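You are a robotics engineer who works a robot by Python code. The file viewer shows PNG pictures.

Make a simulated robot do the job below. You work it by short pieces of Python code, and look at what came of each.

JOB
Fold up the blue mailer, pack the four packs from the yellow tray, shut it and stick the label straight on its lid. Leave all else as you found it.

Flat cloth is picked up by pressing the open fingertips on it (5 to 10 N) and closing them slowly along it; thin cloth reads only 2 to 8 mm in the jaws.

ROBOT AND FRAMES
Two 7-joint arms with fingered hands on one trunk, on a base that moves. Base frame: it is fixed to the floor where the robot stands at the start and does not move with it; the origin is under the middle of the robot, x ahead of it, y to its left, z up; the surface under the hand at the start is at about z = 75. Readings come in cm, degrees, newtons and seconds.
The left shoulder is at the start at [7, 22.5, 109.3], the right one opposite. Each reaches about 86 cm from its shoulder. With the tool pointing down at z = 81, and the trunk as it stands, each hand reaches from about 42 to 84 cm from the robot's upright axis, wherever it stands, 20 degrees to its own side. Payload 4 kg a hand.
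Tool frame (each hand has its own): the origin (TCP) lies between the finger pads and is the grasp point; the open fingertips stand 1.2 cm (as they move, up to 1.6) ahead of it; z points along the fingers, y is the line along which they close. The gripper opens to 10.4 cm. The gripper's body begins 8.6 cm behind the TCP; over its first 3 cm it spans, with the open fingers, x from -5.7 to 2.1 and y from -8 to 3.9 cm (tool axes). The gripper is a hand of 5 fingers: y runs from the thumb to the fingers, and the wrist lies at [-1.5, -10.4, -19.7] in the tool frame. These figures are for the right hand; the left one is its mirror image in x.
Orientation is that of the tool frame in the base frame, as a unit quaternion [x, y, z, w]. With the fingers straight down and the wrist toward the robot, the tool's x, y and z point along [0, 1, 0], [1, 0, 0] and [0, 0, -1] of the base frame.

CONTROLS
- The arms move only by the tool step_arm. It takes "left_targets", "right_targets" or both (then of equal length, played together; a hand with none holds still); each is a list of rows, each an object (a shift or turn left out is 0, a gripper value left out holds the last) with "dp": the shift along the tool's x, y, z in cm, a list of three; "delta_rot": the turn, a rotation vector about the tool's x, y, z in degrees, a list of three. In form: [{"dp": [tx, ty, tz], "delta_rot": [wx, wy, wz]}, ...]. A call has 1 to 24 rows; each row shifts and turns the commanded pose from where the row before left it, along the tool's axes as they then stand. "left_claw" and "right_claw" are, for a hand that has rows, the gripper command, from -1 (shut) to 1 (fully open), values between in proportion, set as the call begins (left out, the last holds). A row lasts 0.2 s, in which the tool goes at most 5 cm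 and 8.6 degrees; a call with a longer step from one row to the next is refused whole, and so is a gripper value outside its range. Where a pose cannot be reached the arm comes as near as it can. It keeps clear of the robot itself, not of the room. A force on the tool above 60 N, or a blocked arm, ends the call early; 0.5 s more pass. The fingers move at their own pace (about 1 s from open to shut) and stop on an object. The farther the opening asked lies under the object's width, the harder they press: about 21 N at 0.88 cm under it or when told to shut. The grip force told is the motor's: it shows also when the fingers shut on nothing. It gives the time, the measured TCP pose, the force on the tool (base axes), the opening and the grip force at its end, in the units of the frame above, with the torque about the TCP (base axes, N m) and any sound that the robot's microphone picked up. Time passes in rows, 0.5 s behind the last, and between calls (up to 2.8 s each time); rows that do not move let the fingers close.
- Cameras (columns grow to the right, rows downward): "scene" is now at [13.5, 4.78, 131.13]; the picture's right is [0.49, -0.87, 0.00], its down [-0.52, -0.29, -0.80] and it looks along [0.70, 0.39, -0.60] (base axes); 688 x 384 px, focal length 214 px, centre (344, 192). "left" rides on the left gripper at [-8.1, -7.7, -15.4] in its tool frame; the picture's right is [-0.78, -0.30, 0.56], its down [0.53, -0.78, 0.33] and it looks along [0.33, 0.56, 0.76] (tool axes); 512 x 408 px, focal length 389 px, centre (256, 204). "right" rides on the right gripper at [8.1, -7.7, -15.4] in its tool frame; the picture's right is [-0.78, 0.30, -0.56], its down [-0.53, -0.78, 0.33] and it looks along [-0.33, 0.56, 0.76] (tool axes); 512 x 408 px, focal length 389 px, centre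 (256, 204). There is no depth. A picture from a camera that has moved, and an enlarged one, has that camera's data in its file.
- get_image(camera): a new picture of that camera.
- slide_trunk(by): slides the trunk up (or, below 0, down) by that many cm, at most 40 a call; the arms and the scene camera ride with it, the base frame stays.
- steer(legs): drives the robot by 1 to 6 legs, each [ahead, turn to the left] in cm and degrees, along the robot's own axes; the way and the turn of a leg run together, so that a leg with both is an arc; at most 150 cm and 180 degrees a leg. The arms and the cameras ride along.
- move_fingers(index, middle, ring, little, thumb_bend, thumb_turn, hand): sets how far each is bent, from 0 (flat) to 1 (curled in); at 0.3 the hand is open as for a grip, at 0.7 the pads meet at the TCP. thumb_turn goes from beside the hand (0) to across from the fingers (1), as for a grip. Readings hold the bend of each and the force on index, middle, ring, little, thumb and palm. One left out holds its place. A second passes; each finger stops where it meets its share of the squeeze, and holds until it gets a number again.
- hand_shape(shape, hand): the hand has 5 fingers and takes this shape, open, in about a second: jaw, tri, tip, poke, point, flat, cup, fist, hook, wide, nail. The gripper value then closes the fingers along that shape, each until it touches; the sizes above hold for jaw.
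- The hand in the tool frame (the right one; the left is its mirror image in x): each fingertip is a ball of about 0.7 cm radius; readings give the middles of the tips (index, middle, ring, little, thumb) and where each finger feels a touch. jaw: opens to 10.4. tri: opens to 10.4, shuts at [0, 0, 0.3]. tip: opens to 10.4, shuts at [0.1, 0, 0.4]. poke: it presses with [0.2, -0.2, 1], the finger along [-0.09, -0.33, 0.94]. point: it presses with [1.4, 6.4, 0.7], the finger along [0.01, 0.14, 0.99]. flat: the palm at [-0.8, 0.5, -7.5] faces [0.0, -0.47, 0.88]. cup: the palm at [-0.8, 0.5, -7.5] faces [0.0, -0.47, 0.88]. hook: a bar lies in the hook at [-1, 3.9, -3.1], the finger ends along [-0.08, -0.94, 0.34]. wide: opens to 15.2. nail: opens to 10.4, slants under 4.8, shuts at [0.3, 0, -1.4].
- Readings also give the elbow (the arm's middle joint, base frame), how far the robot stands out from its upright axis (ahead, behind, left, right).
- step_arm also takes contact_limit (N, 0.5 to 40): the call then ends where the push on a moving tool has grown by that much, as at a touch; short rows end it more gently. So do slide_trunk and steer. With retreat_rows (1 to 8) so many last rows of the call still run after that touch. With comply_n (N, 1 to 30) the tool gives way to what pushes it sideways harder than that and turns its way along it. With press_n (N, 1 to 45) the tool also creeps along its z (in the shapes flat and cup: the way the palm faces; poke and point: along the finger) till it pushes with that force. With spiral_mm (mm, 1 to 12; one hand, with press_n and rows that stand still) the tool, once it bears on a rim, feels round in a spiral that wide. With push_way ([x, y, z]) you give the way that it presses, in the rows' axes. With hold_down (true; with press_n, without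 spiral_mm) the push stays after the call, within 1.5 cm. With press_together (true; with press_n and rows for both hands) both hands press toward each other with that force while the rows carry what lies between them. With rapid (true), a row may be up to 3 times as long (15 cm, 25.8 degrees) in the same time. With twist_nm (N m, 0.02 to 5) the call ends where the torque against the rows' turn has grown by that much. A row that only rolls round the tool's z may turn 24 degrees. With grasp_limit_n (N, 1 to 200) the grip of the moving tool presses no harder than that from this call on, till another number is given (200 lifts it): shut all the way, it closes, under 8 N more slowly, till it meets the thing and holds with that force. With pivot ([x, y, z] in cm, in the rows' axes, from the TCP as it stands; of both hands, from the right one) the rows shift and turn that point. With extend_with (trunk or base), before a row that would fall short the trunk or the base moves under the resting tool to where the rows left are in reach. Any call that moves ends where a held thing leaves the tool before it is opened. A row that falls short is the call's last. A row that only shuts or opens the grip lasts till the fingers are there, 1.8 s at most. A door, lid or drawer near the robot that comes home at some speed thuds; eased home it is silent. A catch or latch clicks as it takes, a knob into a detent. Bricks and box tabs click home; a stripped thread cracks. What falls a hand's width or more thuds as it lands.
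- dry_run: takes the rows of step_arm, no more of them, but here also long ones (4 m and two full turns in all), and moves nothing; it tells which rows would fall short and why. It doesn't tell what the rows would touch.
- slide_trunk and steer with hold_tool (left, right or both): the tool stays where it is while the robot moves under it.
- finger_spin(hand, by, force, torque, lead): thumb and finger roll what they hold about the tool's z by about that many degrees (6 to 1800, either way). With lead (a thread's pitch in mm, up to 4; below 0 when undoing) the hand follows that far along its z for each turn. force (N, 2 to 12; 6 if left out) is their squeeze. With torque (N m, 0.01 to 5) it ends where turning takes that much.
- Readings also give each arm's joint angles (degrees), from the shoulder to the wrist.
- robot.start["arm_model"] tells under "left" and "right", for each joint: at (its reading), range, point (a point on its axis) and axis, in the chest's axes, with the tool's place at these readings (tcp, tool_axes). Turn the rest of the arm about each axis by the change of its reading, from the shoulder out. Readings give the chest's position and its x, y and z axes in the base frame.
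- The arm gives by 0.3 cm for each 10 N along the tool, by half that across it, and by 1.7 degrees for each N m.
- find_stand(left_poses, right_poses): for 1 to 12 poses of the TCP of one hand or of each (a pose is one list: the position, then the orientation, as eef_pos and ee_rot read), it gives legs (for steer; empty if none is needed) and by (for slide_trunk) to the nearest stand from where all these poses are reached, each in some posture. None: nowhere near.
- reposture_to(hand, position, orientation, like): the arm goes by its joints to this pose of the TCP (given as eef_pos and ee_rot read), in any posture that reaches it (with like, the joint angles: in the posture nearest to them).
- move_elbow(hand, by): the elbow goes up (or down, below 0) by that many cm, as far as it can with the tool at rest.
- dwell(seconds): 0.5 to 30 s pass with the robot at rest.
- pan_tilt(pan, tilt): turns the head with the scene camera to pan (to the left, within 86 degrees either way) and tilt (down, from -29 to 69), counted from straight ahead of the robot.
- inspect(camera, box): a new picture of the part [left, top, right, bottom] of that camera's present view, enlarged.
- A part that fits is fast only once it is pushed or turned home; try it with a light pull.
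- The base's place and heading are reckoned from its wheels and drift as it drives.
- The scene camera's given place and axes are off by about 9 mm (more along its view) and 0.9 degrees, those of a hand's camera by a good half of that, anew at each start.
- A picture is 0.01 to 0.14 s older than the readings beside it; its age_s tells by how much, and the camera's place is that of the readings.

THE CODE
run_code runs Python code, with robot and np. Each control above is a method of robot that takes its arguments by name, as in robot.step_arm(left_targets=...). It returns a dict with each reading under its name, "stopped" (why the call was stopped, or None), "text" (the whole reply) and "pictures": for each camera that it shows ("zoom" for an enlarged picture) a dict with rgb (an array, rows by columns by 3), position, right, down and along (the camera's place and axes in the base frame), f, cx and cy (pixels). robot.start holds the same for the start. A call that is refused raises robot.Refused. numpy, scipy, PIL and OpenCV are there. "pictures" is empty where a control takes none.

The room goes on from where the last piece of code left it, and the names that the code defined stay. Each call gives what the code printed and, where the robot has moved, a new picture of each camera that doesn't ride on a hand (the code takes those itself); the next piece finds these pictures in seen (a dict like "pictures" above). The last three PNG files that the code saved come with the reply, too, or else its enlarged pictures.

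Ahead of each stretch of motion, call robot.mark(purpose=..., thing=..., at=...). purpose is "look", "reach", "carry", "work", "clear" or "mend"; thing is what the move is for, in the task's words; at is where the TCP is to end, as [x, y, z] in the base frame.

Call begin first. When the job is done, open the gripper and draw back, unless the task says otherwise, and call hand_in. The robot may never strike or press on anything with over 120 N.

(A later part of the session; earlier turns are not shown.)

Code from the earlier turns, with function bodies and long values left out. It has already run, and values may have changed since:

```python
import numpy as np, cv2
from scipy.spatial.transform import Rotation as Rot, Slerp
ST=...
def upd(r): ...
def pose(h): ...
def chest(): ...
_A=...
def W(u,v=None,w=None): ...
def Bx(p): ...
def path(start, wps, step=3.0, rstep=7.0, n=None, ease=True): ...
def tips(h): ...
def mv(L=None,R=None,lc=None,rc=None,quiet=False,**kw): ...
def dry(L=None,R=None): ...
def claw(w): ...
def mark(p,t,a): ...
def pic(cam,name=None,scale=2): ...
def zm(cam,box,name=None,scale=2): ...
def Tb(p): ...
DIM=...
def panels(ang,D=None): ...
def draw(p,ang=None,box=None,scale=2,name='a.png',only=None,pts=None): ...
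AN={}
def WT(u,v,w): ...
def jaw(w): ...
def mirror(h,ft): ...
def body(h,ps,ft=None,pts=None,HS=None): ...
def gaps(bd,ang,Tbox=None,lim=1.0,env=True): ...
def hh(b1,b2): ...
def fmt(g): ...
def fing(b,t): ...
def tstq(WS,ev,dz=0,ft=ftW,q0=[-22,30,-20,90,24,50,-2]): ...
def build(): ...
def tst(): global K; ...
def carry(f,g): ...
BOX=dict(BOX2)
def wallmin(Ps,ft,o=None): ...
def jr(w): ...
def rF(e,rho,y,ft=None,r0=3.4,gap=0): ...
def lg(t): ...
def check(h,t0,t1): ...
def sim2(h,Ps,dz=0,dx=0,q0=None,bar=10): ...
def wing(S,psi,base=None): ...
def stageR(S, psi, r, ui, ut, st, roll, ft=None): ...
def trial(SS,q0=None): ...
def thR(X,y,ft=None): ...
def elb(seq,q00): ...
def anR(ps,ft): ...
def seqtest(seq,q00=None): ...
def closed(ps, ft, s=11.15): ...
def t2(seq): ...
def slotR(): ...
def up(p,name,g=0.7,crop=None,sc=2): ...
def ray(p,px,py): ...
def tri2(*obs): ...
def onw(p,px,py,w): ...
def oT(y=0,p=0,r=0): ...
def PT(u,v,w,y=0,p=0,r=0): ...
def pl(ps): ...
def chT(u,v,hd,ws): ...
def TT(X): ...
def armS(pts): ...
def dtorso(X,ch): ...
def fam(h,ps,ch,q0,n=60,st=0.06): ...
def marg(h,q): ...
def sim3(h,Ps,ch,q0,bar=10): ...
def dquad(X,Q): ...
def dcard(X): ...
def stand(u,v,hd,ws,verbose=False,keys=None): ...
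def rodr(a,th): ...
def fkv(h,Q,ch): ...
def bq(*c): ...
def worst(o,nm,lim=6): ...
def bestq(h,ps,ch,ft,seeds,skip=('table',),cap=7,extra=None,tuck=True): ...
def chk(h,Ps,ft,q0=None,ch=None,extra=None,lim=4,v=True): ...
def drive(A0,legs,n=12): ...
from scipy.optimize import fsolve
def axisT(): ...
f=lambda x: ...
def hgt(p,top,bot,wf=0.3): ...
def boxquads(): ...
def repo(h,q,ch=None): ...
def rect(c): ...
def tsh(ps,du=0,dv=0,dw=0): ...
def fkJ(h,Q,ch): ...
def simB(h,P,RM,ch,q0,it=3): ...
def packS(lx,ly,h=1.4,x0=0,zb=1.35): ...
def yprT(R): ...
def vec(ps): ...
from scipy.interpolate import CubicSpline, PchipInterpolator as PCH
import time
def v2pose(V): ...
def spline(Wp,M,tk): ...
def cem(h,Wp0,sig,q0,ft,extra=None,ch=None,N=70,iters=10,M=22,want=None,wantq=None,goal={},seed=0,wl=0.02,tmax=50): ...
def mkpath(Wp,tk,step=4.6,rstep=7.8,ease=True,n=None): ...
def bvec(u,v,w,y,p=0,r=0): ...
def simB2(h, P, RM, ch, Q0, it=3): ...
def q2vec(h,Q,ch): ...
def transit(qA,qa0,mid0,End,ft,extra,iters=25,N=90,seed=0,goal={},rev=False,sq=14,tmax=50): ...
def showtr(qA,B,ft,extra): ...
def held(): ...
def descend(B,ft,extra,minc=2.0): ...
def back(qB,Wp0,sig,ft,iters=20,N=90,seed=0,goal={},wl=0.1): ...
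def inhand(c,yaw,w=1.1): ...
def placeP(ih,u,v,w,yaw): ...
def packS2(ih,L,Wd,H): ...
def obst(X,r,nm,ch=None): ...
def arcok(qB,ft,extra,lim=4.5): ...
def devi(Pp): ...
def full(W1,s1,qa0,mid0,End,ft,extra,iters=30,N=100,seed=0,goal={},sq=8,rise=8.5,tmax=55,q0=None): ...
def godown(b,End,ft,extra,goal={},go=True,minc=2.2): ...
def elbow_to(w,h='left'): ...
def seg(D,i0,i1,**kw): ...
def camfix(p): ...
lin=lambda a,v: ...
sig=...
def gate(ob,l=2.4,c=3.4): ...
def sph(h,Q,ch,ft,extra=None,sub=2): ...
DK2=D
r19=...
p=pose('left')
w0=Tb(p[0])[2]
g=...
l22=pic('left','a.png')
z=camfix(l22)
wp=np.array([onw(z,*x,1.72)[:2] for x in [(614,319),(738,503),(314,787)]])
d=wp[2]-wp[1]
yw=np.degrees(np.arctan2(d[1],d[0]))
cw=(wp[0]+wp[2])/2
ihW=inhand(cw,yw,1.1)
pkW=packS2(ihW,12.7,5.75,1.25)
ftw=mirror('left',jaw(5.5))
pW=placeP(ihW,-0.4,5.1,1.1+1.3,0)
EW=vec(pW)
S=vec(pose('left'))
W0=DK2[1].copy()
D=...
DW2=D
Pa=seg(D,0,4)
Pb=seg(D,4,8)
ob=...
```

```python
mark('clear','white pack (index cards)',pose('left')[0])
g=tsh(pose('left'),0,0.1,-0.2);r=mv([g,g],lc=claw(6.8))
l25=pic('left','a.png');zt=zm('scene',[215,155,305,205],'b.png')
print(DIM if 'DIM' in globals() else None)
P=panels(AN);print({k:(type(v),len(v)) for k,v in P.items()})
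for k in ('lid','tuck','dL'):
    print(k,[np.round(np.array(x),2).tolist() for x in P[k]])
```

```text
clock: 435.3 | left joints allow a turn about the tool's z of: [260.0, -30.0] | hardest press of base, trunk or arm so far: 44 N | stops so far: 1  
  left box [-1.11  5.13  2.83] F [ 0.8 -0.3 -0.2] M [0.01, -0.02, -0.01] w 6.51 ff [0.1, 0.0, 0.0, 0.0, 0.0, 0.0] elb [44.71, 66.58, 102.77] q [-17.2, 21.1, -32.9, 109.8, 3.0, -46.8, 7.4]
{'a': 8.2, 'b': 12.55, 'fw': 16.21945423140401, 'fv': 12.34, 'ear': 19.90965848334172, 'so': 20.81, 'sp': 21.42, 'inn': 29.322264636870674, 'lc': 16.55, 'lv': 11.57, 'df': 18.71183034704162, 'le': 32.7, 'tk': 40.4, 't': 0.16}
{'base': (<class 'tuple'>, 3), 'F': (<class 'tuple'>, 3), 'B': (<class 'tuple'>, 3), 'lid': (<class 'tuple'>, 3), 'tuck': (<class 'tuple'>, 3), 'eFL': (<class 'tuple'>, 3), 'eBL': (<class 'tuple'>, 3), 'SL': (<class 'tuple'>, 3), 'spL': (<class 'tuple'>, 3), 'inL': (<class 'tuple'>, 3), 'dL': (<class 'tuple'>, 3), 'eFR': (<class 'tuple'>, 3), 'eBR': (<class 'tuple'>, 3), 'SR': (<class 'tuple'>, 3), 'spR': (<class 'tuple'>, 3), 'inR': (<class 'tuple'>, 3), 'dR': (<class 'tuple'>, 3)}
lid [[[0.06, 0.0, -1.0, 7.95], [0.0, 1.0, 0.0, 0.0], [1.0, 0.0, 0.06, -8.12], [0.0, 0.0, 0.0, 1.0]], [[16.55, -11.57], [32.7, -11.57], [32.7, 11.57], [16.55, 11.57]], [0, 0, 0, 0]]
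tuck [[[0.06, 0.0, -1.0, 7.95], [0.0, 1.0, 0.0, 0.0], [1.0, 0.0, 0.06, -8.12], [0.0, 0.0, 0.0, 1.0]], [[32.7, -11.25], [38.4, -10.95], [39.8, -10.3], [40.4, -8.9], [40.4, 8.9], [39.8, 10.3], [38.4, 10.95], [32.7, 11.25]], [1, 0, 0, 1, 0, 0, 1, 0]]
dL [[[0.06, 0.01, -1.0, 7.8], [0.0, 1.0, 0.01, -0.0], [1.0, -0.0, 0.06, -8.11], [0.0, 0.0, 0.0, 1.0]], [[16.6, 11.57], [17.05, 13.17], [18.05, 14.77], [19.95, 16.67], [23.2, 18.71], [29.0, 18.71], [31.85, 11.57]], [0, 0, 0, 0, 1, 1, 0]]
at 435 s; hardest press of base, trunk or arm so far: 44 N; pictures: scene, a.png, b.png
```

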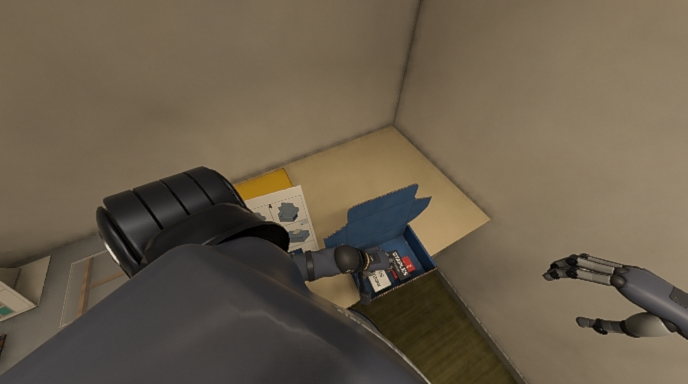

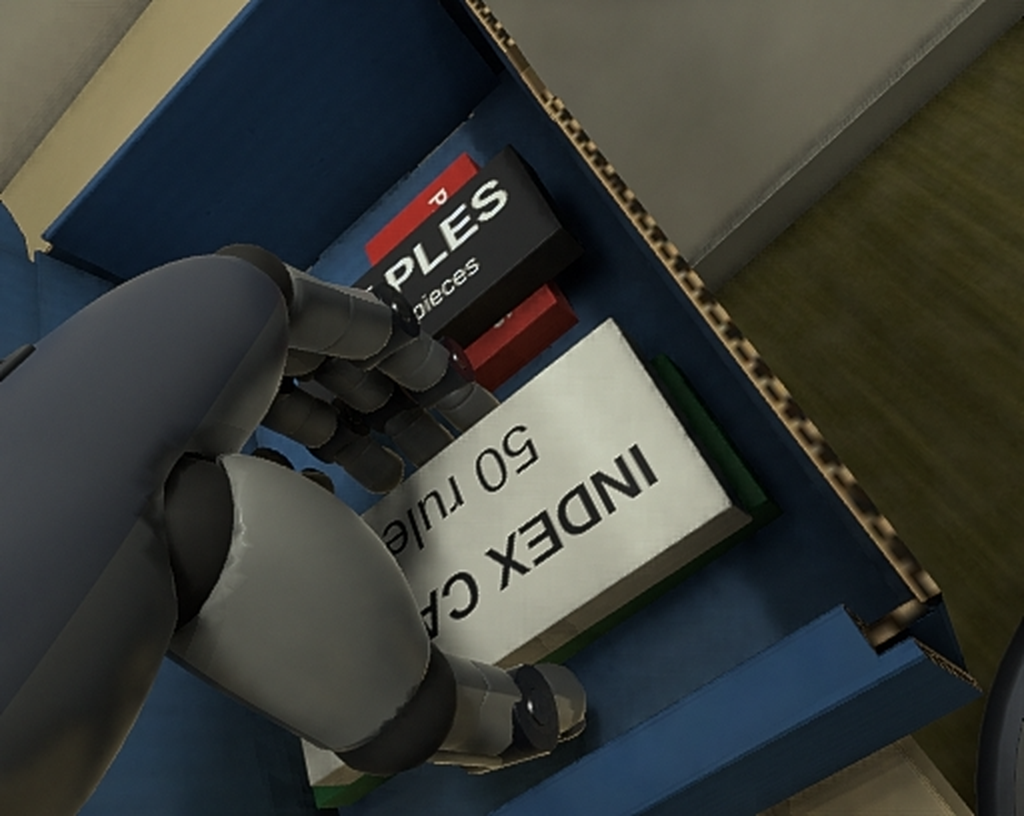

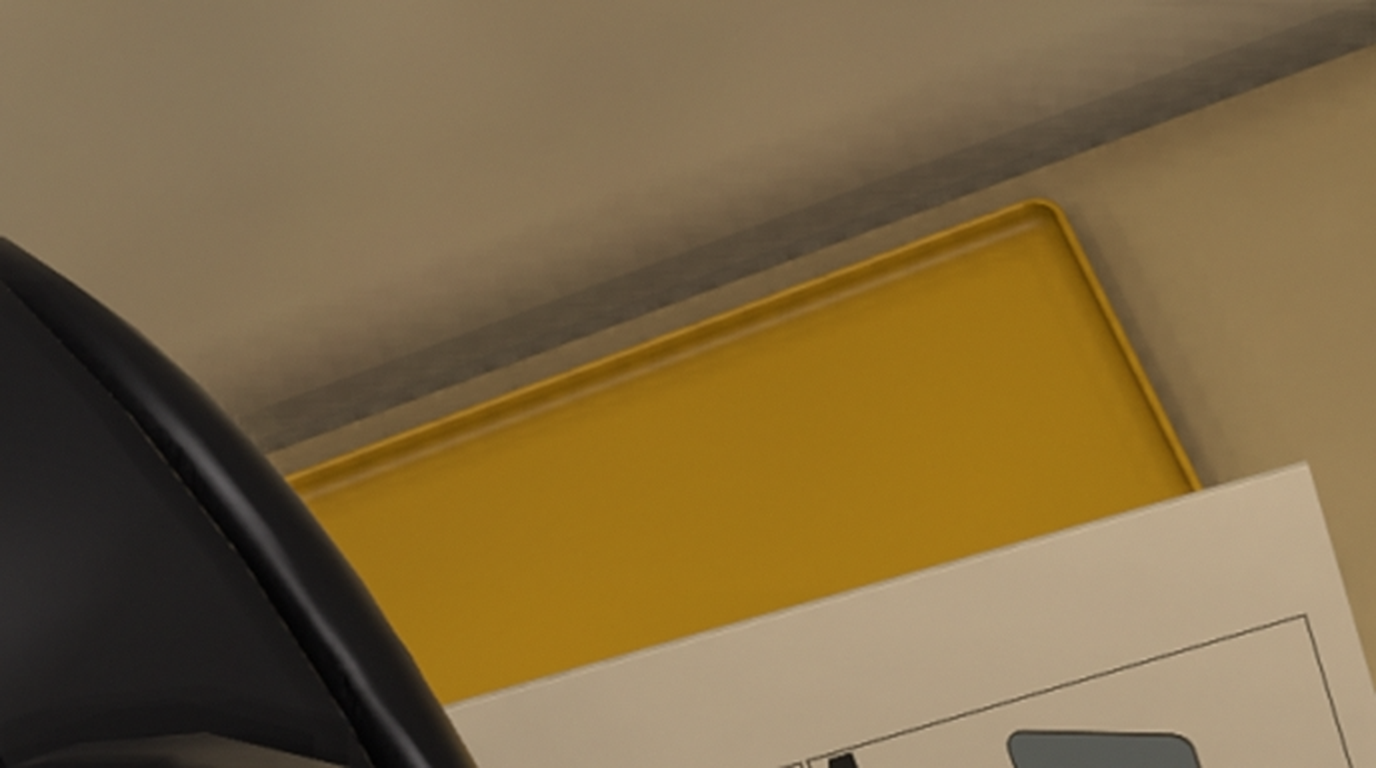

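```python
DIM['tk']=39.95
LG={'hu':8.8,'hw':8.4,'lv':11.57,'ll':16.15,'tl':7.25}
def RB(): return Rot.from_euler('z',BOX['yaw'],degrees=True)
def lidF(phi,hu=None):
    f=np.radians(phi);hu=np.interp(phi,[-3,15],[LG['hu'],8.3]) if hu is None else hu
    return np.array([hu,0,LG['hw']]),np.array([-np.sin(f),0,np.cos(f)]),np.array([-np.cos(f),0,-np.sin(f)])
def flapP(h,al,phi,s,d,lag,eps,du=0,out=0):
    sg=1 if h=='left' else -1;H,es,en=lidF(phi);ev=np.array([0,sg,0.]);a=np.radians(al);e=np.cos(a)*ev+np.sin(a)*en;m=-np.cos(a)*en+np.sin(a)*ev
    P=H+s*es+LG['lv']*ev+(d+out)*e+[du,0,0];ep=np.radians(eps)
    z=-e*np.cos(ep)-es*np.sin(ep);upv=es*np.cos(ep)-e*np.sin(ep);l=np.radians(lag);z2=z*np.cos(l)-m*np.sin(l);y=m*np.cos(l)+z*np.sin(l);x=np.cross(y,z2)
    R=RB()*Rot.from_matrix(np.c_[x,y,z2]);return (np.array(W(*P))-R.apply([0,0,0.4]),R)
def angs(al,phi,be=0,alR=None):
    a=dict(AN);B_=np.interp(phi,[-3,15],[85.7,89.5]);a.update(B=B_,lid=phi+90-B_,dL=al,dR=al if alR is None else alR,tuck=be);return a
def gp(h,ps,ft,ang,lim=1.5,du=0,pts=None):
    ps=(ps[0]-RB().apply([du,0,0]),ps[1]);return fmt(gaps(body(h,ps,ft,pts),ang,lim=lim,env=False))
fts=jaw(0.3);ftsL=mirror('left',fts);print(fts)
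for al,phi,lag,eps in [(0,-3,-10,0),(45,0,3,0),(90,5,15,0),(90,20,15,15),(90,35,15,30),(90,35,15,40),(90,40,15,35),(90,40,15,45)]:
    ps=flapP('left',al,phi,11,5.7,lag,eps);print((al,phi,lag,eps),'TCP',Bx(ps[0]).round(1),'wrist',Bx(ps[0]+ps[1].apply([1.5,-10.4,-19.7])).round(1),gp('left',ps,ftsL,angs(al,phi)),'|| tuck95:',gp('left',ps,ftsL,angs(al,phi,95),lim=2.5) if phi>30 else '')
```

```text
[[ 0.6   0.87  0.43]
 [-1.1   0.87  0.46]
 [-2.8   0.92  0.03]
 [-4.3   0.87 -1.57]
 [ 0.   -0.87  0.31]]
(0, -3, -10, 0) TCP [ 9.3 17.7 19.4] wrist [-4.4 35.3 18.6] dL/index:0.1 dL/little:0.1 dL/middle:0.1 dL/ring:0.1 dL/thumb:0.1 || tuck95: 
(45, 0, 3, 0) TCP [ 4.4 15.9 19.4] wrist [-16.5  23.6  17.9] dL/index:0.1 dL/little:0.3 dL/middle:0.1 dL/ring:0.2 dL/thumb:0.0 || tuck95: 
(90, 5, 15, 0) TCP [ 1.6 11.7 18.8] wrist [-20.    6.7  15.4] dL/index:0.1 dL/little:0.6 dL/middle:0.1 dL/ring:0.2 dL/thumb:-0.0 || tuck95: 
(90, 20, 15, 15) TCP [-1.2 11.7 16.8] wrist [-22.7   6.7  13.4] dL/index:0.1 dL/little:1.1 dL/middle:0.1 dL/ring:0.2 dL/thumb:-0.0 || tuck95: 
(90, 35, 15, 30) TCP [-3.1 11.7 14.1] wrist [-24.6   6.7  10.7] eFL/little:1.0 SL/little:0.7 spL/little:0.7 inL/little:0.9 dL/index:0.1 dL/middle:0.1 dL/ring:0.2 dL/thumb:-0.0 || tuck95: F/palm:1.9 tuck/thumb:2.3 eFL/little:1.0 eFL/palm:2.0 SL/little:0.7 SL/palm:2.2 SL/ring:2.2 spL/little:0.7 spL/palm:2.5 spL/ring:2.2 inL/little:0.9 inL/ring:2.3 dL/index:0.1 dL/little:1.8 dL/middle:0.1 dL/ring:0.2 dL/thumb:-0.0
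(90, 35, 15, 40) TCP [-3.1 11.7 14.2] wrist [-24.8   6.7  14.6] eFL/little:1.3 SL/little:0.9 spL/little:0.9 inL/little:1.1 dL/index:0.1 dL/middle:0.1 dL/ring:0.3 dL/thumb:-0.0 || tuck95: tuck/thumb:1.7 eFL/little:1.3 SL/little:0.9 SL/ring:2.3 spL/little:0.9 spL/ring:2.3 inL/little:1.1 inL/ring:2.3 dL/index:0.1 dL/little:2.2 dL/middle:0.1 dL/ring:0.3 dL/thumb:-0.0
(90, 40, 15, 35) TCP [-3.5 11.7 13.1] wrist [-25.    6.7   9.7] eFL/little:0.2 SL/little:-0.2 SL/ring:1.3 spL/little:-0.2 spL/ring:1.3 inL/little:0.3 inL/ring:1.3 dL/index:0.1 dL/middle:0.1 dL/ring:0.3 dL/thumb:-0.0 || tuck95: F/little:2.4 F/palm:2.1 tuck/thumb:2.0 eFL/little:0.2 eFL/palm:2.2 eFL/ring:1.7 SL/little:-0.2 SL/ring:1.3 spL/little:-0.2 spL/ring:1.3 inL/little:0.3 inL/ring:1.3 dL/index:0.1 dL/little:2.0 dL/middle:0.1 dL/ring:0.3 dL/thumb:-0.0
(90, 40, 15, 45) TCP [-3.5 11.7 13.2] wrist [-25.3   6.7  13.6] eFL/little:0.4 SL/little:0.0 SL/ring:1.3 spL/little:0.0 spL/ring:1.3 inL/little:0.4 inL/ring:1.3 dL/index:0.1 dL/middle:0.1 dL/ring:0.4 dL/thumb:-0.0 || tuck95: tuck/thenar:2.4 tuck/thumb:1.3 eFL/little:0.4 eFL/ring:1.6 SL/little:0.0 SL/ring:1.3 spL/little:0.0 spL/ring:1.3 inL/little:0.4 inL/ring:1.3 dL/index:0.1 dL/little:2.3 dL/middle:0.1 dL/ring:0.4 dL/thumb:-0.0
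at 435 s; hardest press of base, trunk or arm so far: 44 N; pictures: none, as the robot has not moved
```

```python
def relpose(ps,ch0,ch1):
    D=ch1[1]@ch0[1].T;return (ch1[0]+D@(ps[0]-ch0[0]),Rot.from_matrix(D)*ps[1])
S=vec(pose('left'))
WL=np.array([S,S+[-0.8,-0.5,9,-3,8,2],[-25,15,24,-116,28,0],[-22,11,40,-125,40,-12]]);PLup=mkpath(WL,np.array([0,.25,.6,1]));QL,ob,nm=chk('left',PLup,mirror('left',jaw(6.5)),lim=6)
SR=vec(pose('right'));print(SR)
PRup=path(pose('right'),[tsh(pose('right'),2,0,5)],n=len(PLup));QR,ob,nm=chk('right',PRup,jaw(6.5),lim=8)
def foldseq(h,s=11.4,d=5.4,lag0=-10,lag1=14,e0=0,e1=0,e2=37,ph=36,n=12):
    P=[flapP(h,al,-3+6*al/90,s,d,lag0+(lag1-lag0)*al/90,e0+(e1-e0)*al/90) for al in np.linspace(0,90,n+1)[1:]]
    P+=[flapP(h,90,f,s,d,lag1,e1+(e2-e1)*(f-3)/(ph-3)) for f in np.linspace(3,ph,5)[1:]]
    return P
for st_ in [(-72,20,-4.7,58),(-72,20,-4.7,46),(-76,20,-4.7,40)]:
    ch=chT(*st_);print(st_)
    for h,q0,p0 in (('left',QL[-1],PLup[-1]),('right',QR[-1],PRup[-1])):
        p0=relpose(p0,chest(),ch);pre=flapP(h,0,-3,11.4,5.4,-10,0,out=5);mid=flapP(h,0,-3,13,5.4,10,10,out=6.5,du=-9)
        A=path(p0,[mid,pre,flapP(h,0,-3,11.4,5.4,-10,0)]);F=foldseq(h);o=sim3(h,A+F,ch,q0);Q=np.array([x[0] for x in o])
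        X,r,nm=sph(h,Q,ch,mirror(h,jaw(2)),None,1);ob=obst(X,r,nm,ch)
        print(' ',h,len(A),'err %.1f marg %.0f'%(max(x[1] for x in o),min(marg(h,q) for q in Q)),worst({k:ob[k] for k in ('card','wall','stand','body')},nm,8),'maxstep %.0f'%abs(np.diff(Q,axis=0)).max())
        for i in (0,len(A)-1,len(A)+5,len(A)+11,len(Q)-1): print('     ',Q[i].round(0).tolist(),TT(o[i][3][3]).round(0).tolist())
```

```text
left err 0.0 marg 8 q [22.0, 51.0, -35.0, 133.0, 78.0, -32.0, -10.0] E [9.0, 50.0, 39.0] | card 3.5(upper@7) lid 4.2(fore@6) flap 2.9(fore@0) F 5.5(index@1) B 5.1(little@0) L 1.2(thumb@0) table 3.4(thumb@0) body 3.8(cam@3)
[-46.14   2.    37.07  -3.35  16.17  11.9 ]
right err 0.0 marg 18 q [22.0, 38.0, 5.0, 121.0, 94.0, -97.0, -19.0] E [-74.0, 14.0, 35.0] | 
(-72, 20, -4.7, 58)
  left 19 err 10.7 marg 0 card 6.5(ring@18) stand 6.2(little@34) body -8.4(fore@34) maxstep 30
      [20.0, 54.0, -34.0, 131.0, 84.0, -30.0, -13.0] [-53.0, 67.0, 39.0]
      [20.0, 26.0, -24.0, 59.0, 142.0, -41.0, -24.0] [-51.0, 55.0, 30.0]
      [-6.0, 7.0, -7.0, 88.0, 164.0, -10.0, -71.0] [-65.0, 46.0, 25.0]
      [-8.0, -23.0, 17.0, 83.0, 164.0, -29.0, -115.0] [-67.0, 30.0, 27.0]
      [-15.0, -23.0, 17.0, 81.0, 164.0, -33.0, -112.0] [-70.0, 30.0, 28.0]
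  right 19 err 10.4 marg 0 wall 0.8(fore@11) body -8.3(fore@34) maxstep 34
      [20.0, 38.0, 6.0, 120.0, 94.0, -96.0, -19.0] [-58.0, -24.0, 34.0]
      [18.0, 8.0, 12.0, 59.0, 99.0, -58.0, -11.0] [-56.0, -9.0, 28.0]
      [-6.0, 7.0, -7.0, 88.0, 164.0, -10.0, -71.0] [-69.0, -7.0, 25.0]
      [-8.0, -23.0, 17.0, 83.0, 164.0, -29.0, -114.0] [-68.0, 10.0, 27.0]
      [-15.0, -23.0, 17.0, 81.0, 164.0, -33.0, -112.0] [-72.0, 10.0, 28.0]
(-72, 20, -4.7, 46)
  left 19 err 0.0 marg 12 card 6.5(ring@18) stand 7.1(palm@16) body 6.6(fore@34) maxstep 13
      [21.0, 54.0, -33.0, 132.0, 83.0, -31.0, -12.0] [-53.0, 67.0, 28.0]
      [21.0, 39.0, -29.0, 84.0, 135.0, -26.0, -1.0] [-51.0, 61.0, 22.0]
      [3.0, 35.0, -31.0, 110.0, 127.0, 27.0, -7.0] [-59.0, 59.0, 18.0]
      [4.0, 11.0, -43.0, 105.0, 102.0, 67.0, -8.0] [-60.0, 47.0, 14.0]
      [-4.0, 13.0, -46.0, 106.0, 98.0, 70.0, -4.0] [-64.0, 48.0, 14.0]
  right 19 err 1.2 marg 0 wall 0.8(fore@11) body 5.6(fore@34) maxstep 41
      [21.0, 38.0, 6.0, 120.0, 95.0, -96.0, -18.0] [-58.0, -24.0, 23.0]
      [15.0, 11.0, 10.0, 83.0, 87.0, -56.0, 16.0] [-57.0, -10.0, 15.0]
      [-6.0, 9.0, -6.0, 110.0, 15.0, -13.0, 84.0] [-69.0, -8.0, 13.0]
      [3.0, 11.0, -41.0, 105.0, -78.0, -66.0, 172.0] [-65.0, -8.0, 13.0]
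      [-7.0, 11.0, -41.0, 106.0, -84.0, -66.0, 172.0] [-70.0, -8.0, 13.0]
(-76, 20, -4.7, 40)
  left 19 err 0.0 marg 12 card 6.5(ring@18) stand 7.1(fore@18) maxstep 14
      [21.0, 54.0, -33.0, 132.0, 83.0, -31.0, -12.0] [-56.0, 67.0, 22.0]
      [31.0, 41.0, -33.0, 82.0, 129.0, -25.0, 12.0] [-51.0, 61.0, 19.0]
      [33.0, 51.0, -60.0, 112.0, 138.0, 44.0, 6.0] [-53.0, 65.0, 22.0]
      [29.0, 23.0, -62.0, 108.0, 124.0, 88.0, -8.0] [-51.0, 52.0, 13.0]
      [22.0, 25.0, -66.0, 111.0, 121.0, 92.0, -6.0] [-55.0, 53.0, 12.0]
  right 19 err 0.0 marg 7 wall 0.9(fore@11) maxstep 26
      [22.0, 38.0, 6.0, 120.0, 95.0, -97.0, -18.0] [-61.0, -24.0, 17.0]
      [24.0, 13.0, 6.0, 82.0, 84.0, -54.0, 26.0] [-57.0, -12.0, 12.0]
      [3.0, 9.0, -6.0, 112.0, 11.0, -24.0, 90.0] [-68.0, -8.0, 8.0]
      [13.0, 11.0, -42.0, 107.0, -68.0, -70.0, 162.0] [-63.0, -9.0, 8.0]
      [4.0, 13.0, -45.0, 111.0, -72.0, -72.0, 165.0] [-68.0, -10.0, 8.0]
at 435 s; hardest press of base, trunk or arm so far: 44 N; pictures: none, as the robot has not moved
```

```python
from scipy.spatial.transform import Slerp
def interp(wps,tk,t):
    P=PCH(tk,np.array([w[0] for w in wps]),axis=0)(t);R=Slerp(tk,Rot.concatenate([w[1] for w in wps]))(np.clip(t,0,1));return P,R
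def knots(wps):
    d=np.r_[0,np.cumsum([np.linalg.norm(b[0]-a[0])+0.3*np.degrees((a[1].inv()*b[1]).magnitude())+1e-3 for a,b in zip(wps[:-1],wps[1:])])];return d/d[-1]
def cem2(h,wps,sp,sr,tail,q0,ch,ft,goal,iters=14,N=60,M=16,seed=0,cost=None,mmin=18,wl=0.05,tmax=40):
    rng=np.random.default_rng(seed);K=len(wps);mu=np.zeros((K,6));sg=np.c_[np.tile(np.array(sp,float)[:,None],3),np.tile(np.array(sr,float)[:,None],3)];tk=knots(wps);t=np.linspace(0,1,M+1)[1:];lo,hi=_A[h]['rng'].T;best=None;t0=time.time()
    mk=lambda x:[(w[0]+d[:3],Rot.from_rotvec(d[3:],degrees=True)*w[1]) for w,d in zip(wps,x)]
    TP=np.array([p[0] for p in tail]).reshape(-1,3);TR=np.array([p[1].as_matrix() for p in tail]).reshape(-1,3,3)
    for it in range(iters):
        x=mu+sg*rng.standard_normal((N,K,6));x[0]=mu
        if best is not None: x[1]=best[1]
        PR_=[interp(mk(xx),tk,t) for xx in x];P=np.array([np.vstack([a,TP]) for a,b in PR_]);R=np.array([np.concatenate([b.as_matrix(),TR]) for a,b in PR_]);L=P.shape[1]
        Q,E=simB(h,P,R,ch,q0);X,r,nm=sph(h,Q.reshape(-1,7),ch,ft,None,sub=4);o=obst(X,r,nm,ch);c=np.zeros(N)
        for k,y in goal.items():
            v=o[k].min(1).reshape(N,L);v=v[:,:M-2] if k in ('lid','flap') else v
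            c+=np.maximum(y-v.min(1),0)**2
        c+=0.1*np.maximum(mmin-np.minimum(Q-lo,hi-Q).min((1,2)),0)**2+5*np.maximum(E.max(1)-0.3,0)+0.004*abs(np.diff(np.concatenate([np.tile(q0,(N,1,1)),Q],1),axis=1)).sum((1,2))
        c+=wl*np.array([np.linalg.norm(np.diff(a,axis=0),axis=1).sum()+0.25*np.degrees((b[:-1].inv()*b[1:]).magnitude()).sum() for a,b in PR_])
        if cost: c+=cost(Q,P,R,X.reshape(N,L,-1,3),r,nm)
        i=np.argsort(c)
        if best is None or c[i[0]]<best[0]: best=(c[i[0]],x[i[0]].copy(),mk(x[i[0]]),Q[i[0]].copy())
        el=x[i[:N//6]];mu=el.mean(0);sg=0.65*sg+0.35*el.std(0)*1.2
        if time.time()-t0>tmax: break
    return best
chA=chT(-72,20,-4.7,44);AP={}
for h,q0,p0 in (('left',QL[-1],PLup[-1]),('right',QR[-1],PRup[-1])):
    p0=relpose(p0,chest(),chA);g=flapP(h,0,-3,11.4,5.4,-10,0);pre=flapP(h,0,-3,11.4,5.4,-25,0,out=4.2,du=-1.0);mid=flapP(h,0,-3,13,5.4,-40,15,out=4.5,du=-10)
    b=cem2(h,[p0,mid,pre],[0,3,0],[0,18,0],[g]+foldseq(h),q0,chA,mirror(h,jaw(4)),{'wall':6,'card':4,'stand':4,'body':5,'flap':1.5,'lid':2},iters=12,tmax=22);AP[h]=b
    Q=b[3];X,r,nm=sph(h,Q,chA,mirror(h,jaw(4)),None,1);ob=obst(X,r,nm,chA);print(h,round(b[0],1),b[1][1].round(0),'marg %.0f'%min(marg(h,q) for q in Q),worst({k:ob[k] for k in ('card','wall','stand','body')},nm,9),ob['flap'].min(1)[:17].round(1))
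    for i in (0,8,16,22,28,32): print('     ',Q[i].round(0).tolist(),TT(fkv(h,Q[i],chA)[2][0,3]).round(0).tolist())
```

```text
left 4.8 [  8.   1.  -1.  -2.  -2. -22.] marg 17 card 6.1(ring@16) stand 7.0(palm@15) body 6.9(fore@32) [12.9 10.3  8.   5.8  3.9  2.5  2.   1.8  1.9  2.5  3.3  3.7  3.8  3.4  2.9  2.5  1.5]
      [20.0, 54.0, -32.0, 127.0, 92.0, -29.0, -19.0] [-53.0, 67.0, 26.0]
      [13.0, 47.0, -18.0, 95.0, 127.0, -29.0, -19.0] [-54.0, 65.0, 22.0]
      [22.0, 42.0, -30.0, 87.0, 134.0, -24.0, 4.0] [-51.0, 62.0, 21.0]
      [9.0, 41.0, -39.0, 113.0, 130.0, 34.0, -3.0] [-56.0, 62.0, 19.0]
      [6.0, 12.0, -44.0, 108.0, 105.0, 70.0, -12.0] [-58.0, 47.0, 12.0]
      [-3.0, 15.0, -47.0, 109.0, 101.0, 73.0, -8.0] [-63.0, 49.0, 12.0]
right 26.7 [  5.   1.   2.   8. -30.   4.] marg 22 wall 1.4(upper@20) body 7.7(fore@32) [14.4 13.2 11.9 10.8  9.6  8.6  7.4  6.3  5.3  4.5  3.9  3.4  2.7  2.5  2.7  2.5  1.5]
      [19.0, 35.0, 9.0, 119.0, 95.0, -93.0, -19.0] [-58.0, -23.0, 19.0]
      [2.0, 6.0, 21.0, 105.0, 102.0, -54.0, -24.0] [-65.0, -7.0, 11.0]
      [21.0, 40.0, -27.0, 86.0, 130.0, -26.0, 6.0] [-58.0, -25.0, 21.0]
      [10.0, 44.0, -41.0, 113.0, 129.0, 35.0, 0.0] [-63.0, -25.0, 20.0]
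      [7.0, 15.0, -46.0, 108.0, 107.0, 72.0, -11.0] [-62.0, -10.0, 12.0]
      [-1.0, 17.0, -49.0, 110.0, 103.0, 75.0, -7.0] [-67.0, -11.0, 12.0]
at 435 s; hardest press of base, trunk or arm so far: 44 N; pictures: none, as the robot has not moved
```

```python
h='right';q0=QR[-1];
for st_ in [(-72,20,-4.7,44),(-72,23,-4.7,44)]:
  ch=chT(*st_);p0=relpose(PRup[-1],chest(),ch);print(st_)
  for e0,e1,e2,l1 in [(15,25,55,10),(25,30,60,10),(30,35,65,8)]:
    g=flapP(h,0,-3,11.4,5.4,-10,e0);pre=flapP(h,0,-3,11.4,5.4,-25,e0,out=4.2,du=-1.0);mid=flapP(h,0,-3,13,5.4,-40,e0+15,out=4.5,du=-10)
    A=path(p0,[mid,pre,g]);F=foldseq(h,e0=e0,e1=e1,e2=e2,lag1=l1);o=sim3(h,A+F,ch,q0);Q=np.array([x[0] for x in o]);X,r,nm=sph(h,Q,ch,jaw(2),None,1);ob=obst(X,r,nm,ch)
    print(' ',(e0,e1,e2),'err %.1f marg %.0f'%(max(x[1] for x in o),min(marg(h,q) for q in Q)),worst({k:ob[k] for k in ('card','wall','stand','body')},nm,9),'maxstep %.0f'%abs(np.diff(Q,axis=0)).max(),[Q[i].round(0).tolist() for i in (len(A)-1,len(A)+5,len(A)+11,len(Q)-1)])
    if st_[1]==20:
        L=foldseq('left',lag1=12)
        print('     end:',gp(h,F[-1],fts,angs(90,36),lim=2.5),'| hands',[round(float(hh(body('left',L[i],ftsL),body(h,F[i],fts))[0]),1) for i in (9,11,13,15)],'wrists',[round(float(np.linalg.norm(L[i][0]+L[i][1].apply([1.5,-10.4,-19.7])-F[i][0]-F[i][1].apply([-1.5,-10.4,-19.7]))),1) for i in (11,15)])
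```

```text
(-72, 20, -4.7, 44)
  (15, 25, 55) err 0.0 marg 13 wall 4.1(upper@0) body 8.1(fore@36) maxstep 15 [[17.0, 20.0, 1.0, 92.0, 77.0, -53.0, 28.0], [-1.0, 9.0, -7.0, 122.0, 3.0, -46.0, 85.0], [16.0, 11.0, -46.0, 117.0, -48.0, -94.0, 140.0], [6.0, 16.0, -52.0, 118.0, -57.0, -91.0, 152.0]]
Traceback (most recent call last):
  File "code280", line 10, in <module>
    print('     end:',gp(h,F[-1],fts,angs(90,36),lim=2.5),'| hands',[round(float(hh(body('left',L[i],ftsL),body(h,F[i],fts))[0]),1) for i in (9,11,13,15)],'wrists',[round(float(np.linalg.norm(L[i][0]+L[i][1].apply([1.5,-10.4,-19.7])-F[i][0]-F[i][1].apply([-1.5,-10.4,-19.7]))),1) for i in (11,15)])
                                                                           ~~~~~^^^^^^^^^^^^^^^^^^^^^^^^^^^^^^^^^^^^^^^^^^^^^^^^
ValueError: could not convert string to float: 'wrist'
at 435 s; hardest press of base, trunk or arm so far: 44 N; pictures: none, as the robot has not moved
```

```python
h='right';q0=QR[-1];
for st_ in [(-73,21,-4.7,44),(-75,21,-4.7,44),(-75,21,-4.7,48)]:
  ch=chT(*st_);p0=relpose(PRup[-1],chest(),ch);print(st_)
  for e0,e1,e2,l1 in [(15,20,50,12),(20,25,58,12),(25,30,62,10)]:
    g=flapP(h,0,-3,11.4,5.4,-10,e0);pre=flapP(h,0,-3,11.4,5.4,-25,e0,out=4.2,du=-1.0);mid=flapP(h,0,-3,13,5.4,-40,e0+15,out=4.5,du=-10)
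    A=path(p0,[mid,pre,g]);F=foldseq(h,e0=e0,e1=e1,e2=e2,lag1=l1);o=sim3(h,A+F,ch,q0);Q=np.array([x[0] for x in o]);X,r,nm=sph(h,Q,ch,jaw(2),None,1);ob=obst(X,r,nm,ch)
    print(' ',(e0,e1,e2),'err %.1f marg %.0f'%(max(x[1] for x in o),min(marg(h,q) for q in Q[len(A):])),worst({k:ob[k] for k in ('card','wall','stand','body')},nm,9),'maxstep %.0f'%abs(np.diff(Q,axis=0)).max(),[Q[i].round(0).astype(int).tolist() for i in (len(A)+11,len(Q)-1)])
    if st_[0]==-73:
        L=foldseq('left',lag1=12)
        print('     end:',gp(h,F[-1],fts,angs(90,36),lim=2.0),'| hands',[hh(body('left',L[i],ftsL),body(h,F[i],fts)) for i in (11,15)],'wrists',[round(float(np.linalg.norm(L[i][0]+L[i][1].apply([1.5,-10.4,-19.7])-F[i][0]-F[i][1].apply([-1.5,-10.4,-19.7]))),1) for i in (11,15)])
```

```text
(-73, 21, -4.7, 44)
  (15, 20, 50) err 0.0 marg 17 wall 5.1(upper@0) body 8.2(fore@36) maxstep 16 [[11, 11, -41, 116, -51, -83, 143], [1, 15, -46, 116, -62, -80, 155]]
     end: SR/little:1.6 spR/little:1.6 inR/little:1.7 dR/index:0.1 dR/middle:0.1 dR/ring:0.3 dR/thumb:0.0 | hands [('wrist', 'wrist', 5.7), ('wrist', 'wrist', 4.4)] wrists [13.5, 12.2]
  (20, 25, 58) err 0.0 marg 20 wall 5.1(upper@0) body 8.7(fore@36) maxstep 13 [[14, 11, -41, 117, -46, -88, 138], [4, 15, -46, 119, -53, -87, 146]]
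     end: dR/index:0.1 dR/middle:0.1 dR/ring:0.5 dR/thumb:0.0 | hands [('cam', 'wrist', 6.4), ('wrist', 'wrist', 5.9)] wrists [14.6, 13.7]
  (25, 30, 62) err 0.0 marg 18 wall 5.1(upper@0) maxstep 12 [[19, 11, -43, 117, -42, -97, 136], [9, 15, -48, 119, -49, -94, 145]]
     end: dR/index:0.1 dR/middle:0.1 dR/ring:0.5 dR/thumb:0.0 | hands [('cam', 'wrist', 5.6), ('cam', 'wrist', 5.7)] wrists [15.3, 14.0]
(-75, 21, -4.7, 44)
  (15, 20, 50) err 0.0 marg 16 wall 5.1(upper@0) maxstep 15 [[15, 11, -41, 113, -49, -83, 144], [5, 15, -46, 113, -60, -80, 156]]
  (20, 25, 58) err 0.0 marg 24 wall 5.1(upper@0) maxstep 13 [[17, 11, -41, 114, -44, -88, 139], [8, 14, -46, 116, -51, -86, 147]]
  (25, 30, 62) err 0.0 marg 19 wall 5.1(upper@0) maxstep 12 [[22, 11, -43, 113, -40, -96, 137], [12, 15, -48, 116, -47, -94, 145]]
(-75, 21, -4.7, 48)
  (15, 20, 50) err 0.0 marg 10 wall 5.2(upper@0) maxstep 18 [[12, 11, -41, 108, -52, -78, 149], [3, 14, -46, 107, -63, -76, 162]]
  (20, 25, 58) err 0.0 marg 20 wall 5.2(upper@0) maxstep 15 [[14, 11, -41, 109, -47, -83, 144], [5, 14, -45, 111, -53, -81, 152]]
  (25, 30, 62) err 0.0 marg 22 wall 5.2(upper@0) maxstep 14 [[18, 11, -43, 109, -42, -90, 141], [8, 14, -48, 111, -49, -88, 150]]
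at 435 s; hardest press of base, trunk or arm so far: 44 N; pictures: none, as the robot has not moved
```

```python
chH=chT(-74,22,-4.7,57.9);A0=axisT();print(A0)
pT=flapP('right',0,-3,13,5.4,-35,40);pT=(np.array(W(-10,-13,41.5)),pT[1]);pRt=relpose(pT,chH,chest());print(vec(pRt))
S=vec(pose('left'));WL=np.array([S,S+[-0.8,-0.5,9,-3,8,2],[-24.5,14,24,-114,26,0],[-19,9,41,-112,38,-18]]);PLup=mkpath(WL,np.array([0,.25,.6,1]));QL,ob,nm=chk('left',PLup,mirror('left',jaw(6.5)),lim=6)
PRup=path(pose('right'),[pRt],n=len(PLup));QR,ob,nm=chk('right',PRup,jaw(6.5),lim=8)
print('hands',min(hh(body('left',a,mirror('left',jaw(6.5))),body('right',b,jaw(6.5)))[2] for a,b in zip(PLup,PRup)))
for th in (60,70,80,90):
    f=lambda x:drive(A0,[[x[0],th-A0[2]],[x[1],0],[0,-4.7-th]])[-1][:2]-[-74,22]
    x=fsolve(f,[-30,-25]);legs=[[round(float(x[0]),1),round(float(th-A0[2]),1)],[round(float(x[1]),1),0],[0,round(-4.7-th,1)]]
    D=drive(A0,legs,24);print(legs,'leg dist %.1f'%np.hypot(D[:,0]+21,D[:,1]-76).min())
    for h,q,ft in (('left',QL[-1],mirror('left',jaw(6.5))),('right',QR[-1],jaw(6.5))):
        Xs=[sph(h,q,chT(*d,57.9),ft) for d in D];X=np.concatenate([x[0] for x in Xs]);print('     ',h,worst(obst(X,Xs[0][1],Xs[0][2]),Xs[0][2],12))
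dry(PLup,PRup)
```

```text
[-40.65  47.15 -67.9 ]
[-38.15   0.71  41.78 -95.55  18.97  54.  ]
left err 0.0 marg 7 q [17.0, 44.0, -23.0, 132.0, 69.0, -42.0, 2.0] E [7.0, 50.0, 36.0] | card 2.8(upper@8) lid 4.1(fore@5) flap 2.9(fore@0) F 5.5(index@1) B 5.1(little@0) L 1.2(thumb@0) table 3.4(thumb@0) body 4.2(cam@3)
right err 5.6 marg 0 q [-10.0, 9.0, 1.0, 144.0, 17.0, -64.0, 50.0] E [-65.0, 34.0, 26.0] | 
hands 14.4
[[-22.5, 127.9], [-30.5, 0], [0, -64.7]] leg dist 33.6
      left card 3.8(upper@0) lid 5.5(thumb@2)
      right card 11.7(ring@12) lid 3.2(ring@7) flap 11.7(thumb@9)
[[-31.4, 137.9], [-26.3, 0], [0, -74.7]] leg dist 33.3
      left card 3.9(upper@0) lid 5.5(thumb@2)
      right lid 3.1(ring@7) flap 11.7(ring@7)
[[-39.7, 147.9], [-22.4, 0], [0, -84.7]] leg dist 33.1
      left card 4.1(upper@0) lid 5.5(thumb@2)
      right lid 3.0(ring@7) flap 11.6(ring@7)
[[-47.6, 157.9], [-18.6, 0], [0, -94.7]] leg dist 33.0
      left card 4.2(upper@0) lid 5.5(thumb@2)
      right lid 3.0(ring@7) flap 11.6(ring@7)
dry: right hand would fall short: row 9, 10, 11 (row 9: joint 4 at its end (1 is at the shoulder); short by 1.2 cm and 11.0 degrees; the last pose is in reach with the trunk moved by 10.0 cm; with extend_with the robot looks for a place from which the rows are in reach)
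at 435 s; hardest press of base, trunk or arm so far: 44 N; pictures: scene
```

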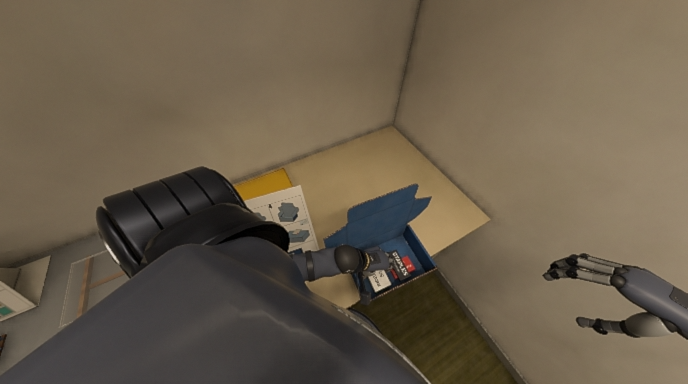

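```python
pT=flapP('right',0,-3,13,5.4,-22,52);pT=(np.array(W(-3,-12,42.5)),pT[1]);pRt=relpose(pT,chH,chest());print(vec(pRt))
S=vec(pose('left'));WL=np.array([S,S+[-0.8,-0.5,9,-3,8,2],[-24.5,14,24,-116,26,0],[-18,8,42,-124,30,-14]]);PLup=mkpath(WL,np.array([0,.25,.6,1]));QL,ob,nm=chk('left',PLup,mirror('left',jaw(6.5)),lim=6);obL=ob
PRup=path(pose('right'),[pRt],n=len(PLup));QR,ob,nm=chk('right',PRup,jaw(6.5),lim=8)
print('hands',min(hh(body('left',a,mirror('left',jaw(6.5))),body('right',b,jaw(6.5)))[2] for a,b in zip(PLup,PRup)),len(PLup))
for th in (45,55,65,80):
    f=lambda x:drive(A0,[[x[0],th-A0[2]],[x[1],0],[0,-4.7-th]])[-1][:2]-[-74,22]
    x=fsolve(f,[-30,-25]);legs=[[round(float(x[0]),1),round(float(th-A0[2]),1)],[round(float(x[1]),1),0],[0,round(-4.7-th,1)]]
    D=drive(A0,legs,24);print(legs,'leg dist %.1f'%np.hypot(D[:,0]+21,D[:,1]-76).min())
    for h,q,ft in (('left',QL[-1],mirror('left',jaw(6.5))),('right',QR[-1],jaw(6.5))):
        Xs=[sph(h,q,chT(*d,57.9),ft) for d in D];X=np.concatenate([x[0] for x in Xs]);print('     ',h,worst(obst(X,Xs[0][1],Xs[0][2]),Xs[0][2],12))
dry(PLup,PRup)
```

```text
[-34.59  -5.4   42.78 -81.63  14.24  39.37]
left err 0.0 marg 9 q [31.0, 44.0, -26.0, 124.0, 83.0, -56.0, -7.0] E [8.0, 45.0, 38.0] | card 2.6(upper@8) lid 3.6(fore@5) flap 2.9(fore@0) F 5.5(index@1) B 5.1(little@0) L 1.2(thumb@0) table 3.3(thumb@0) body 4.0(cam@3)
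right err 0.0 marg 9 q [18.0, 14.0, -3.0, 135.0, 26.0, -86.0, 45.0] E [-62.0, 19.0, 28.0] | 
hands 14.1 12
[[-8.2, 112.9], [-37.5, 0], [0, -49.7]] leg dist 34.3
      left card 5.2(upper@0) lid 6.9(thumb@1)
      right lid 1.2(fore@18) flap 0.9(upper@21)
[[-17.9, 122.9], [-32.7, 0], [0, -59.7]] leg dist 33.8
      left card 5.2(upper@0) lid 6.9(thumb@1)
      right lid 6.8(fore@16) flap 6.4(upper@19)
[[-27.0, 132.9], [-28.3, 0], [0, -69.7]] leg dist 33.4
      left card 5.3(upper@0) lid 6.9(thumb@1)
      right lid 8.8(thumb@6) flap 11.3(upper@17)
[[-39.7, 147.9], [-22.4, 0], [0, -84.7]] leg dist 33.1
      left card 5.3(upper@0) lid 6.9(thumb@1)
      right lid 8.8(thumb@6)
dry: every row is in reach
at 435 s; hardest press of base, trunk or arm so far: 44 N; pictures: scene
```

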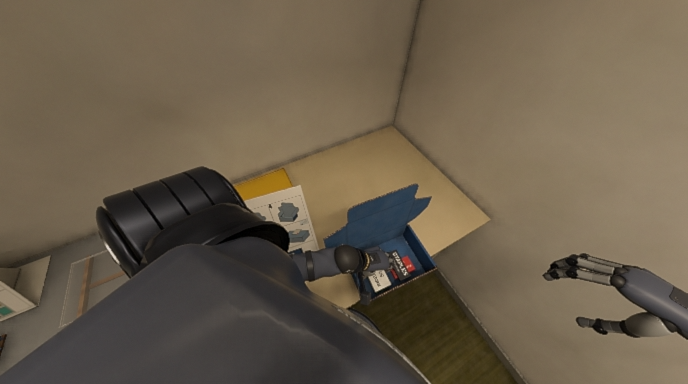

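```python
S=vec(pose('left'));Wd=DW2[1];WL=np.array([S,Wd[7]+[0,0.5,0.5,3,-6,0],Wd[6],Wd[5]+[0,0,0,6,0,0],[-16,9,42,-122,14,-10]]);PLup=mkpath(WL,np.array([0,.22,.5,.8,1]));QL,obL,nm=chk('left',PLup,mirror('left',jaw(6.5)),lim=6)
PRup=path(pose('right'),[pRt],n=len(PLup));QR,ob,nm=chk('right',PRup,jaw(6.5),lim=8)
hd=min(hh(body('left',a,mirror('left',jaw(6.5))),body('right',b,jaw(6.5)))[2] for a,b in zip(PLup,PRup));print('hands',hd,len(PLup))
def drivecheck(legs,ws,fts_):
    D=drive(axisT(),legs,24);m=99
    for h,ft in fts_:
        Xs=[sph(h,np.array(ST[h+'_joint angles']),chT(*d,ws),ft) for d in D];X=np.concatenate([x[0] for x in Xs]);o=obst(X,Xs[0][1],Xs[0][2]);print(h,worst(o,Xs[0][2],12));m=min(m,min(v.min() for v in o.values()))
    return m
if gate(obL,2.3,3.0) and hd>6 and dry(PLup,PRup):
    mark('clear','blue mailer',PLup[-1][0])
    r=mv(PLup,PRup);zs6=zm('scene',[320,195,450,310],'a.png')
    A0=axisT();th=63;f=lambda x:drive(A0,[[x[0],th-A0[2]],[x[1],0],[0,-4.7-th]])[-1][:2]-[-74,22]
    x=fsolve(f,[-30,-25]);legs=[[round(float(x[0]),1),round(float(th-A0[2]),1)],[round(float(x[1]),1),0],[0,round(-4.7-th,1)]];print(legs)
    if not r['stopped'] and drivecheck(legs,57.9,(('left',mirror('left',jaw(6.5))),('right',jaw(6.5))))>5:
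        mark('reach','dust flaps of the blue mailer',W(8.8,17,19.5))
        r=upd(robot.steer(legs=legs));print(r['stopped'],ST['clock'],axisT(),ST['hardest press of base, trunk or arm so far'])
```

```text
left err 0.0 marg 11 q [54.0, 53.0, -47.0, 125.0, 82.0, -60.0, 10.0] E [13.0, 43.0, 47.0] | card 4.2(upper@7) lid 2.8(fore@6) flap 3.0(fore@0) F 5.3(index@1) B 5.2(little@0) L 1.3(thumb@0) table 3.4(thumb@0) body 3.4(cam@4)
right err 0.0 marg 9 q [18.0, 14.0, -3.0, 135.0, 26.0, -86.0, 45.0] E [-62.0, 19.0, 28.0] | 
hands 15.7 13
dry: every row is in reach
clock: 438.4 | left joints allow a turn about the tool's z of: [190.0, -140.0] | right joints allow a turn about the tool's z of: [40.0, -240.0] | hardest press of base, trunk or arm so far: 44 N | stops so far: 1  
  left box [ 4.7  -5.89 42.25] F [ 0.1 -0.1 -0.2] M [-0.02, -0.03, -0.02] w 6.79 ff [0.1, 0.0, 0.0, 0.0, 0.0, 0.0] elb [69.72, 51.13, 121.91] q [54.1, 53.6, -47.3, 125.5, 81.3, -59.3, 10.4]
  right box [-12.55 -22.06  42.87] F [-0.2  0.6 -0.4] M [0.0, -0.02, -0.02] w 6.59 ff [0.1, 0.0, 0.0, 0.1, 0.1, 0.0] elb [-2.83, 19.46, 103.07] q [18.2, 15.0, -3.4, 135.1, 26.7, -86.2, 46.3]
[[-25.2, 130.9], [-29.2, 0], [0, -67.7]]
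left lid 8.1(thumb@0)
right lid 9.0(thumb@6) flap 10.0(upper@18)
None 449.2 [-73.31  20.39  -2.  ] 44 N
at 449 s; hardest press of base, trunk or arm so far: 44 N; pictures: scene, a.png
```

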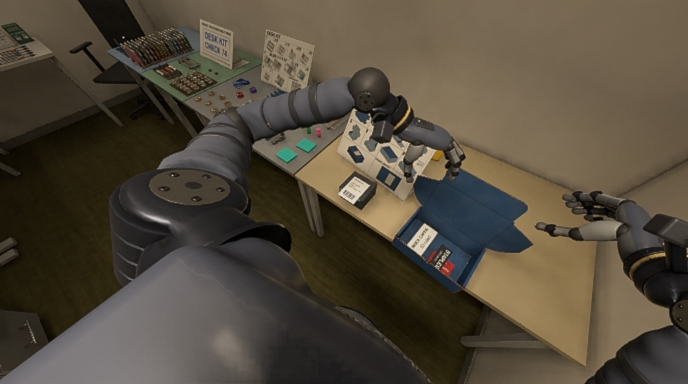

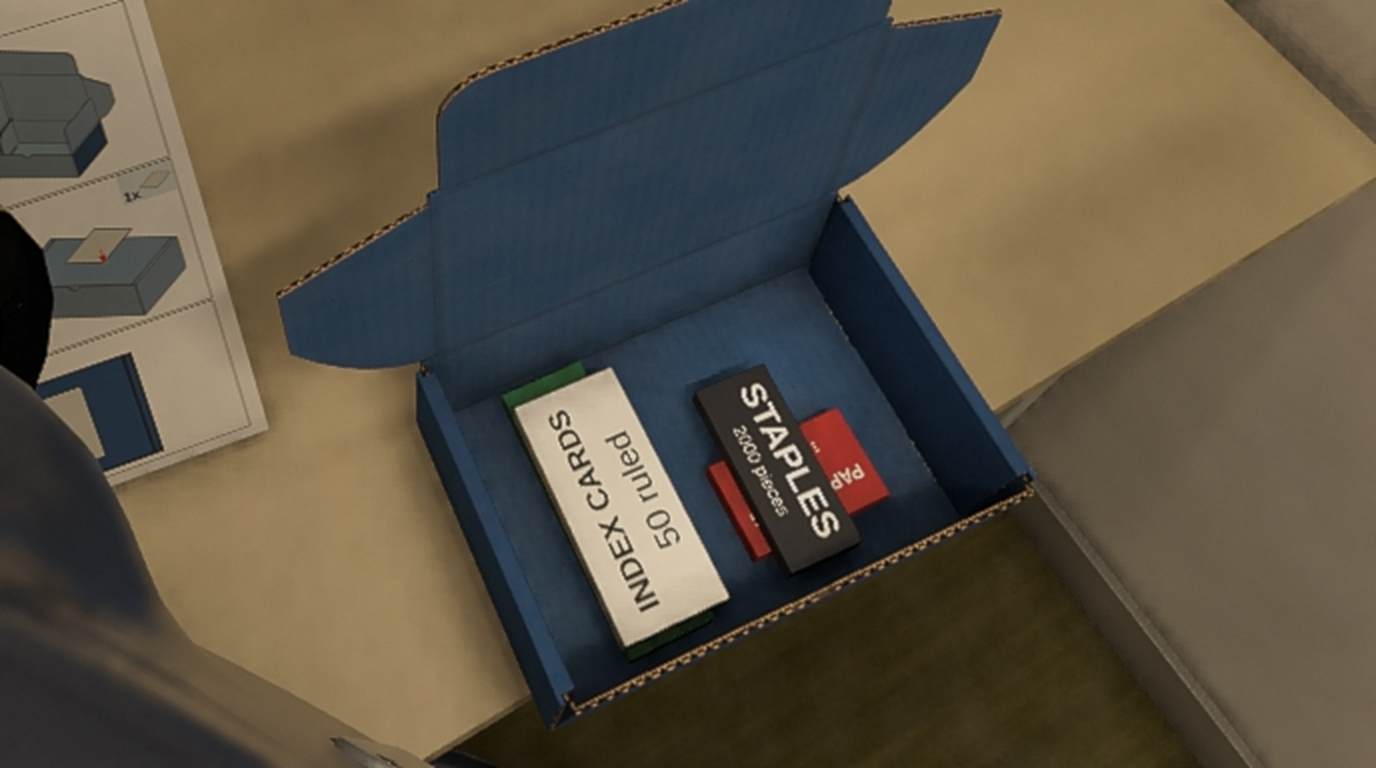

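```python
m=99
for h,ft in (('left',mirror('left',jaw(6.8))),('right',jaw(6.6))):
    Xs=[sph(h,np.array(ST[h+'_joint angles']),(chest()[0]+[0,0,dz],chest()[1]),ft,None,1) for dz in np.linspace(0,-13.5,6)];X=np.concatenate([x[0] for x in Xs]);o=obst(X,Xs[0][1],Xs[0][2]);print(h,worst(o,Xs[0][2],12));m=min(m,min(v.min() for v in o.values()))
mark('look','blue mailer',ST['left_eef_pos']);r=upd(robot.pan_tilt(pan=0,tilt=50))
if m>3.5:
    mark('reach','dust flaps of the blue mailer',W(8.8,17,19.5));r=upd(robot.slide_trunk(by=-13.5));print(r['stopped'],Tb(ST['chest position']))
zA=zm('scene',[235,105,485,275]);draw(zA,name='a.png');lA=pic('left');draw(lA,name='b.png');rA=pic('right');draw(rA,name='c.png')
```

```text
left lid 11.7(little@5)
right lid 6.1(middle@5) flap 7.9(ring@5)
None [-73.46  20.33  44.73]
at 453 s; hardest press of base, trunk or arm so far: 44 N; pictures: scene, a.png, b.png, c.png
```

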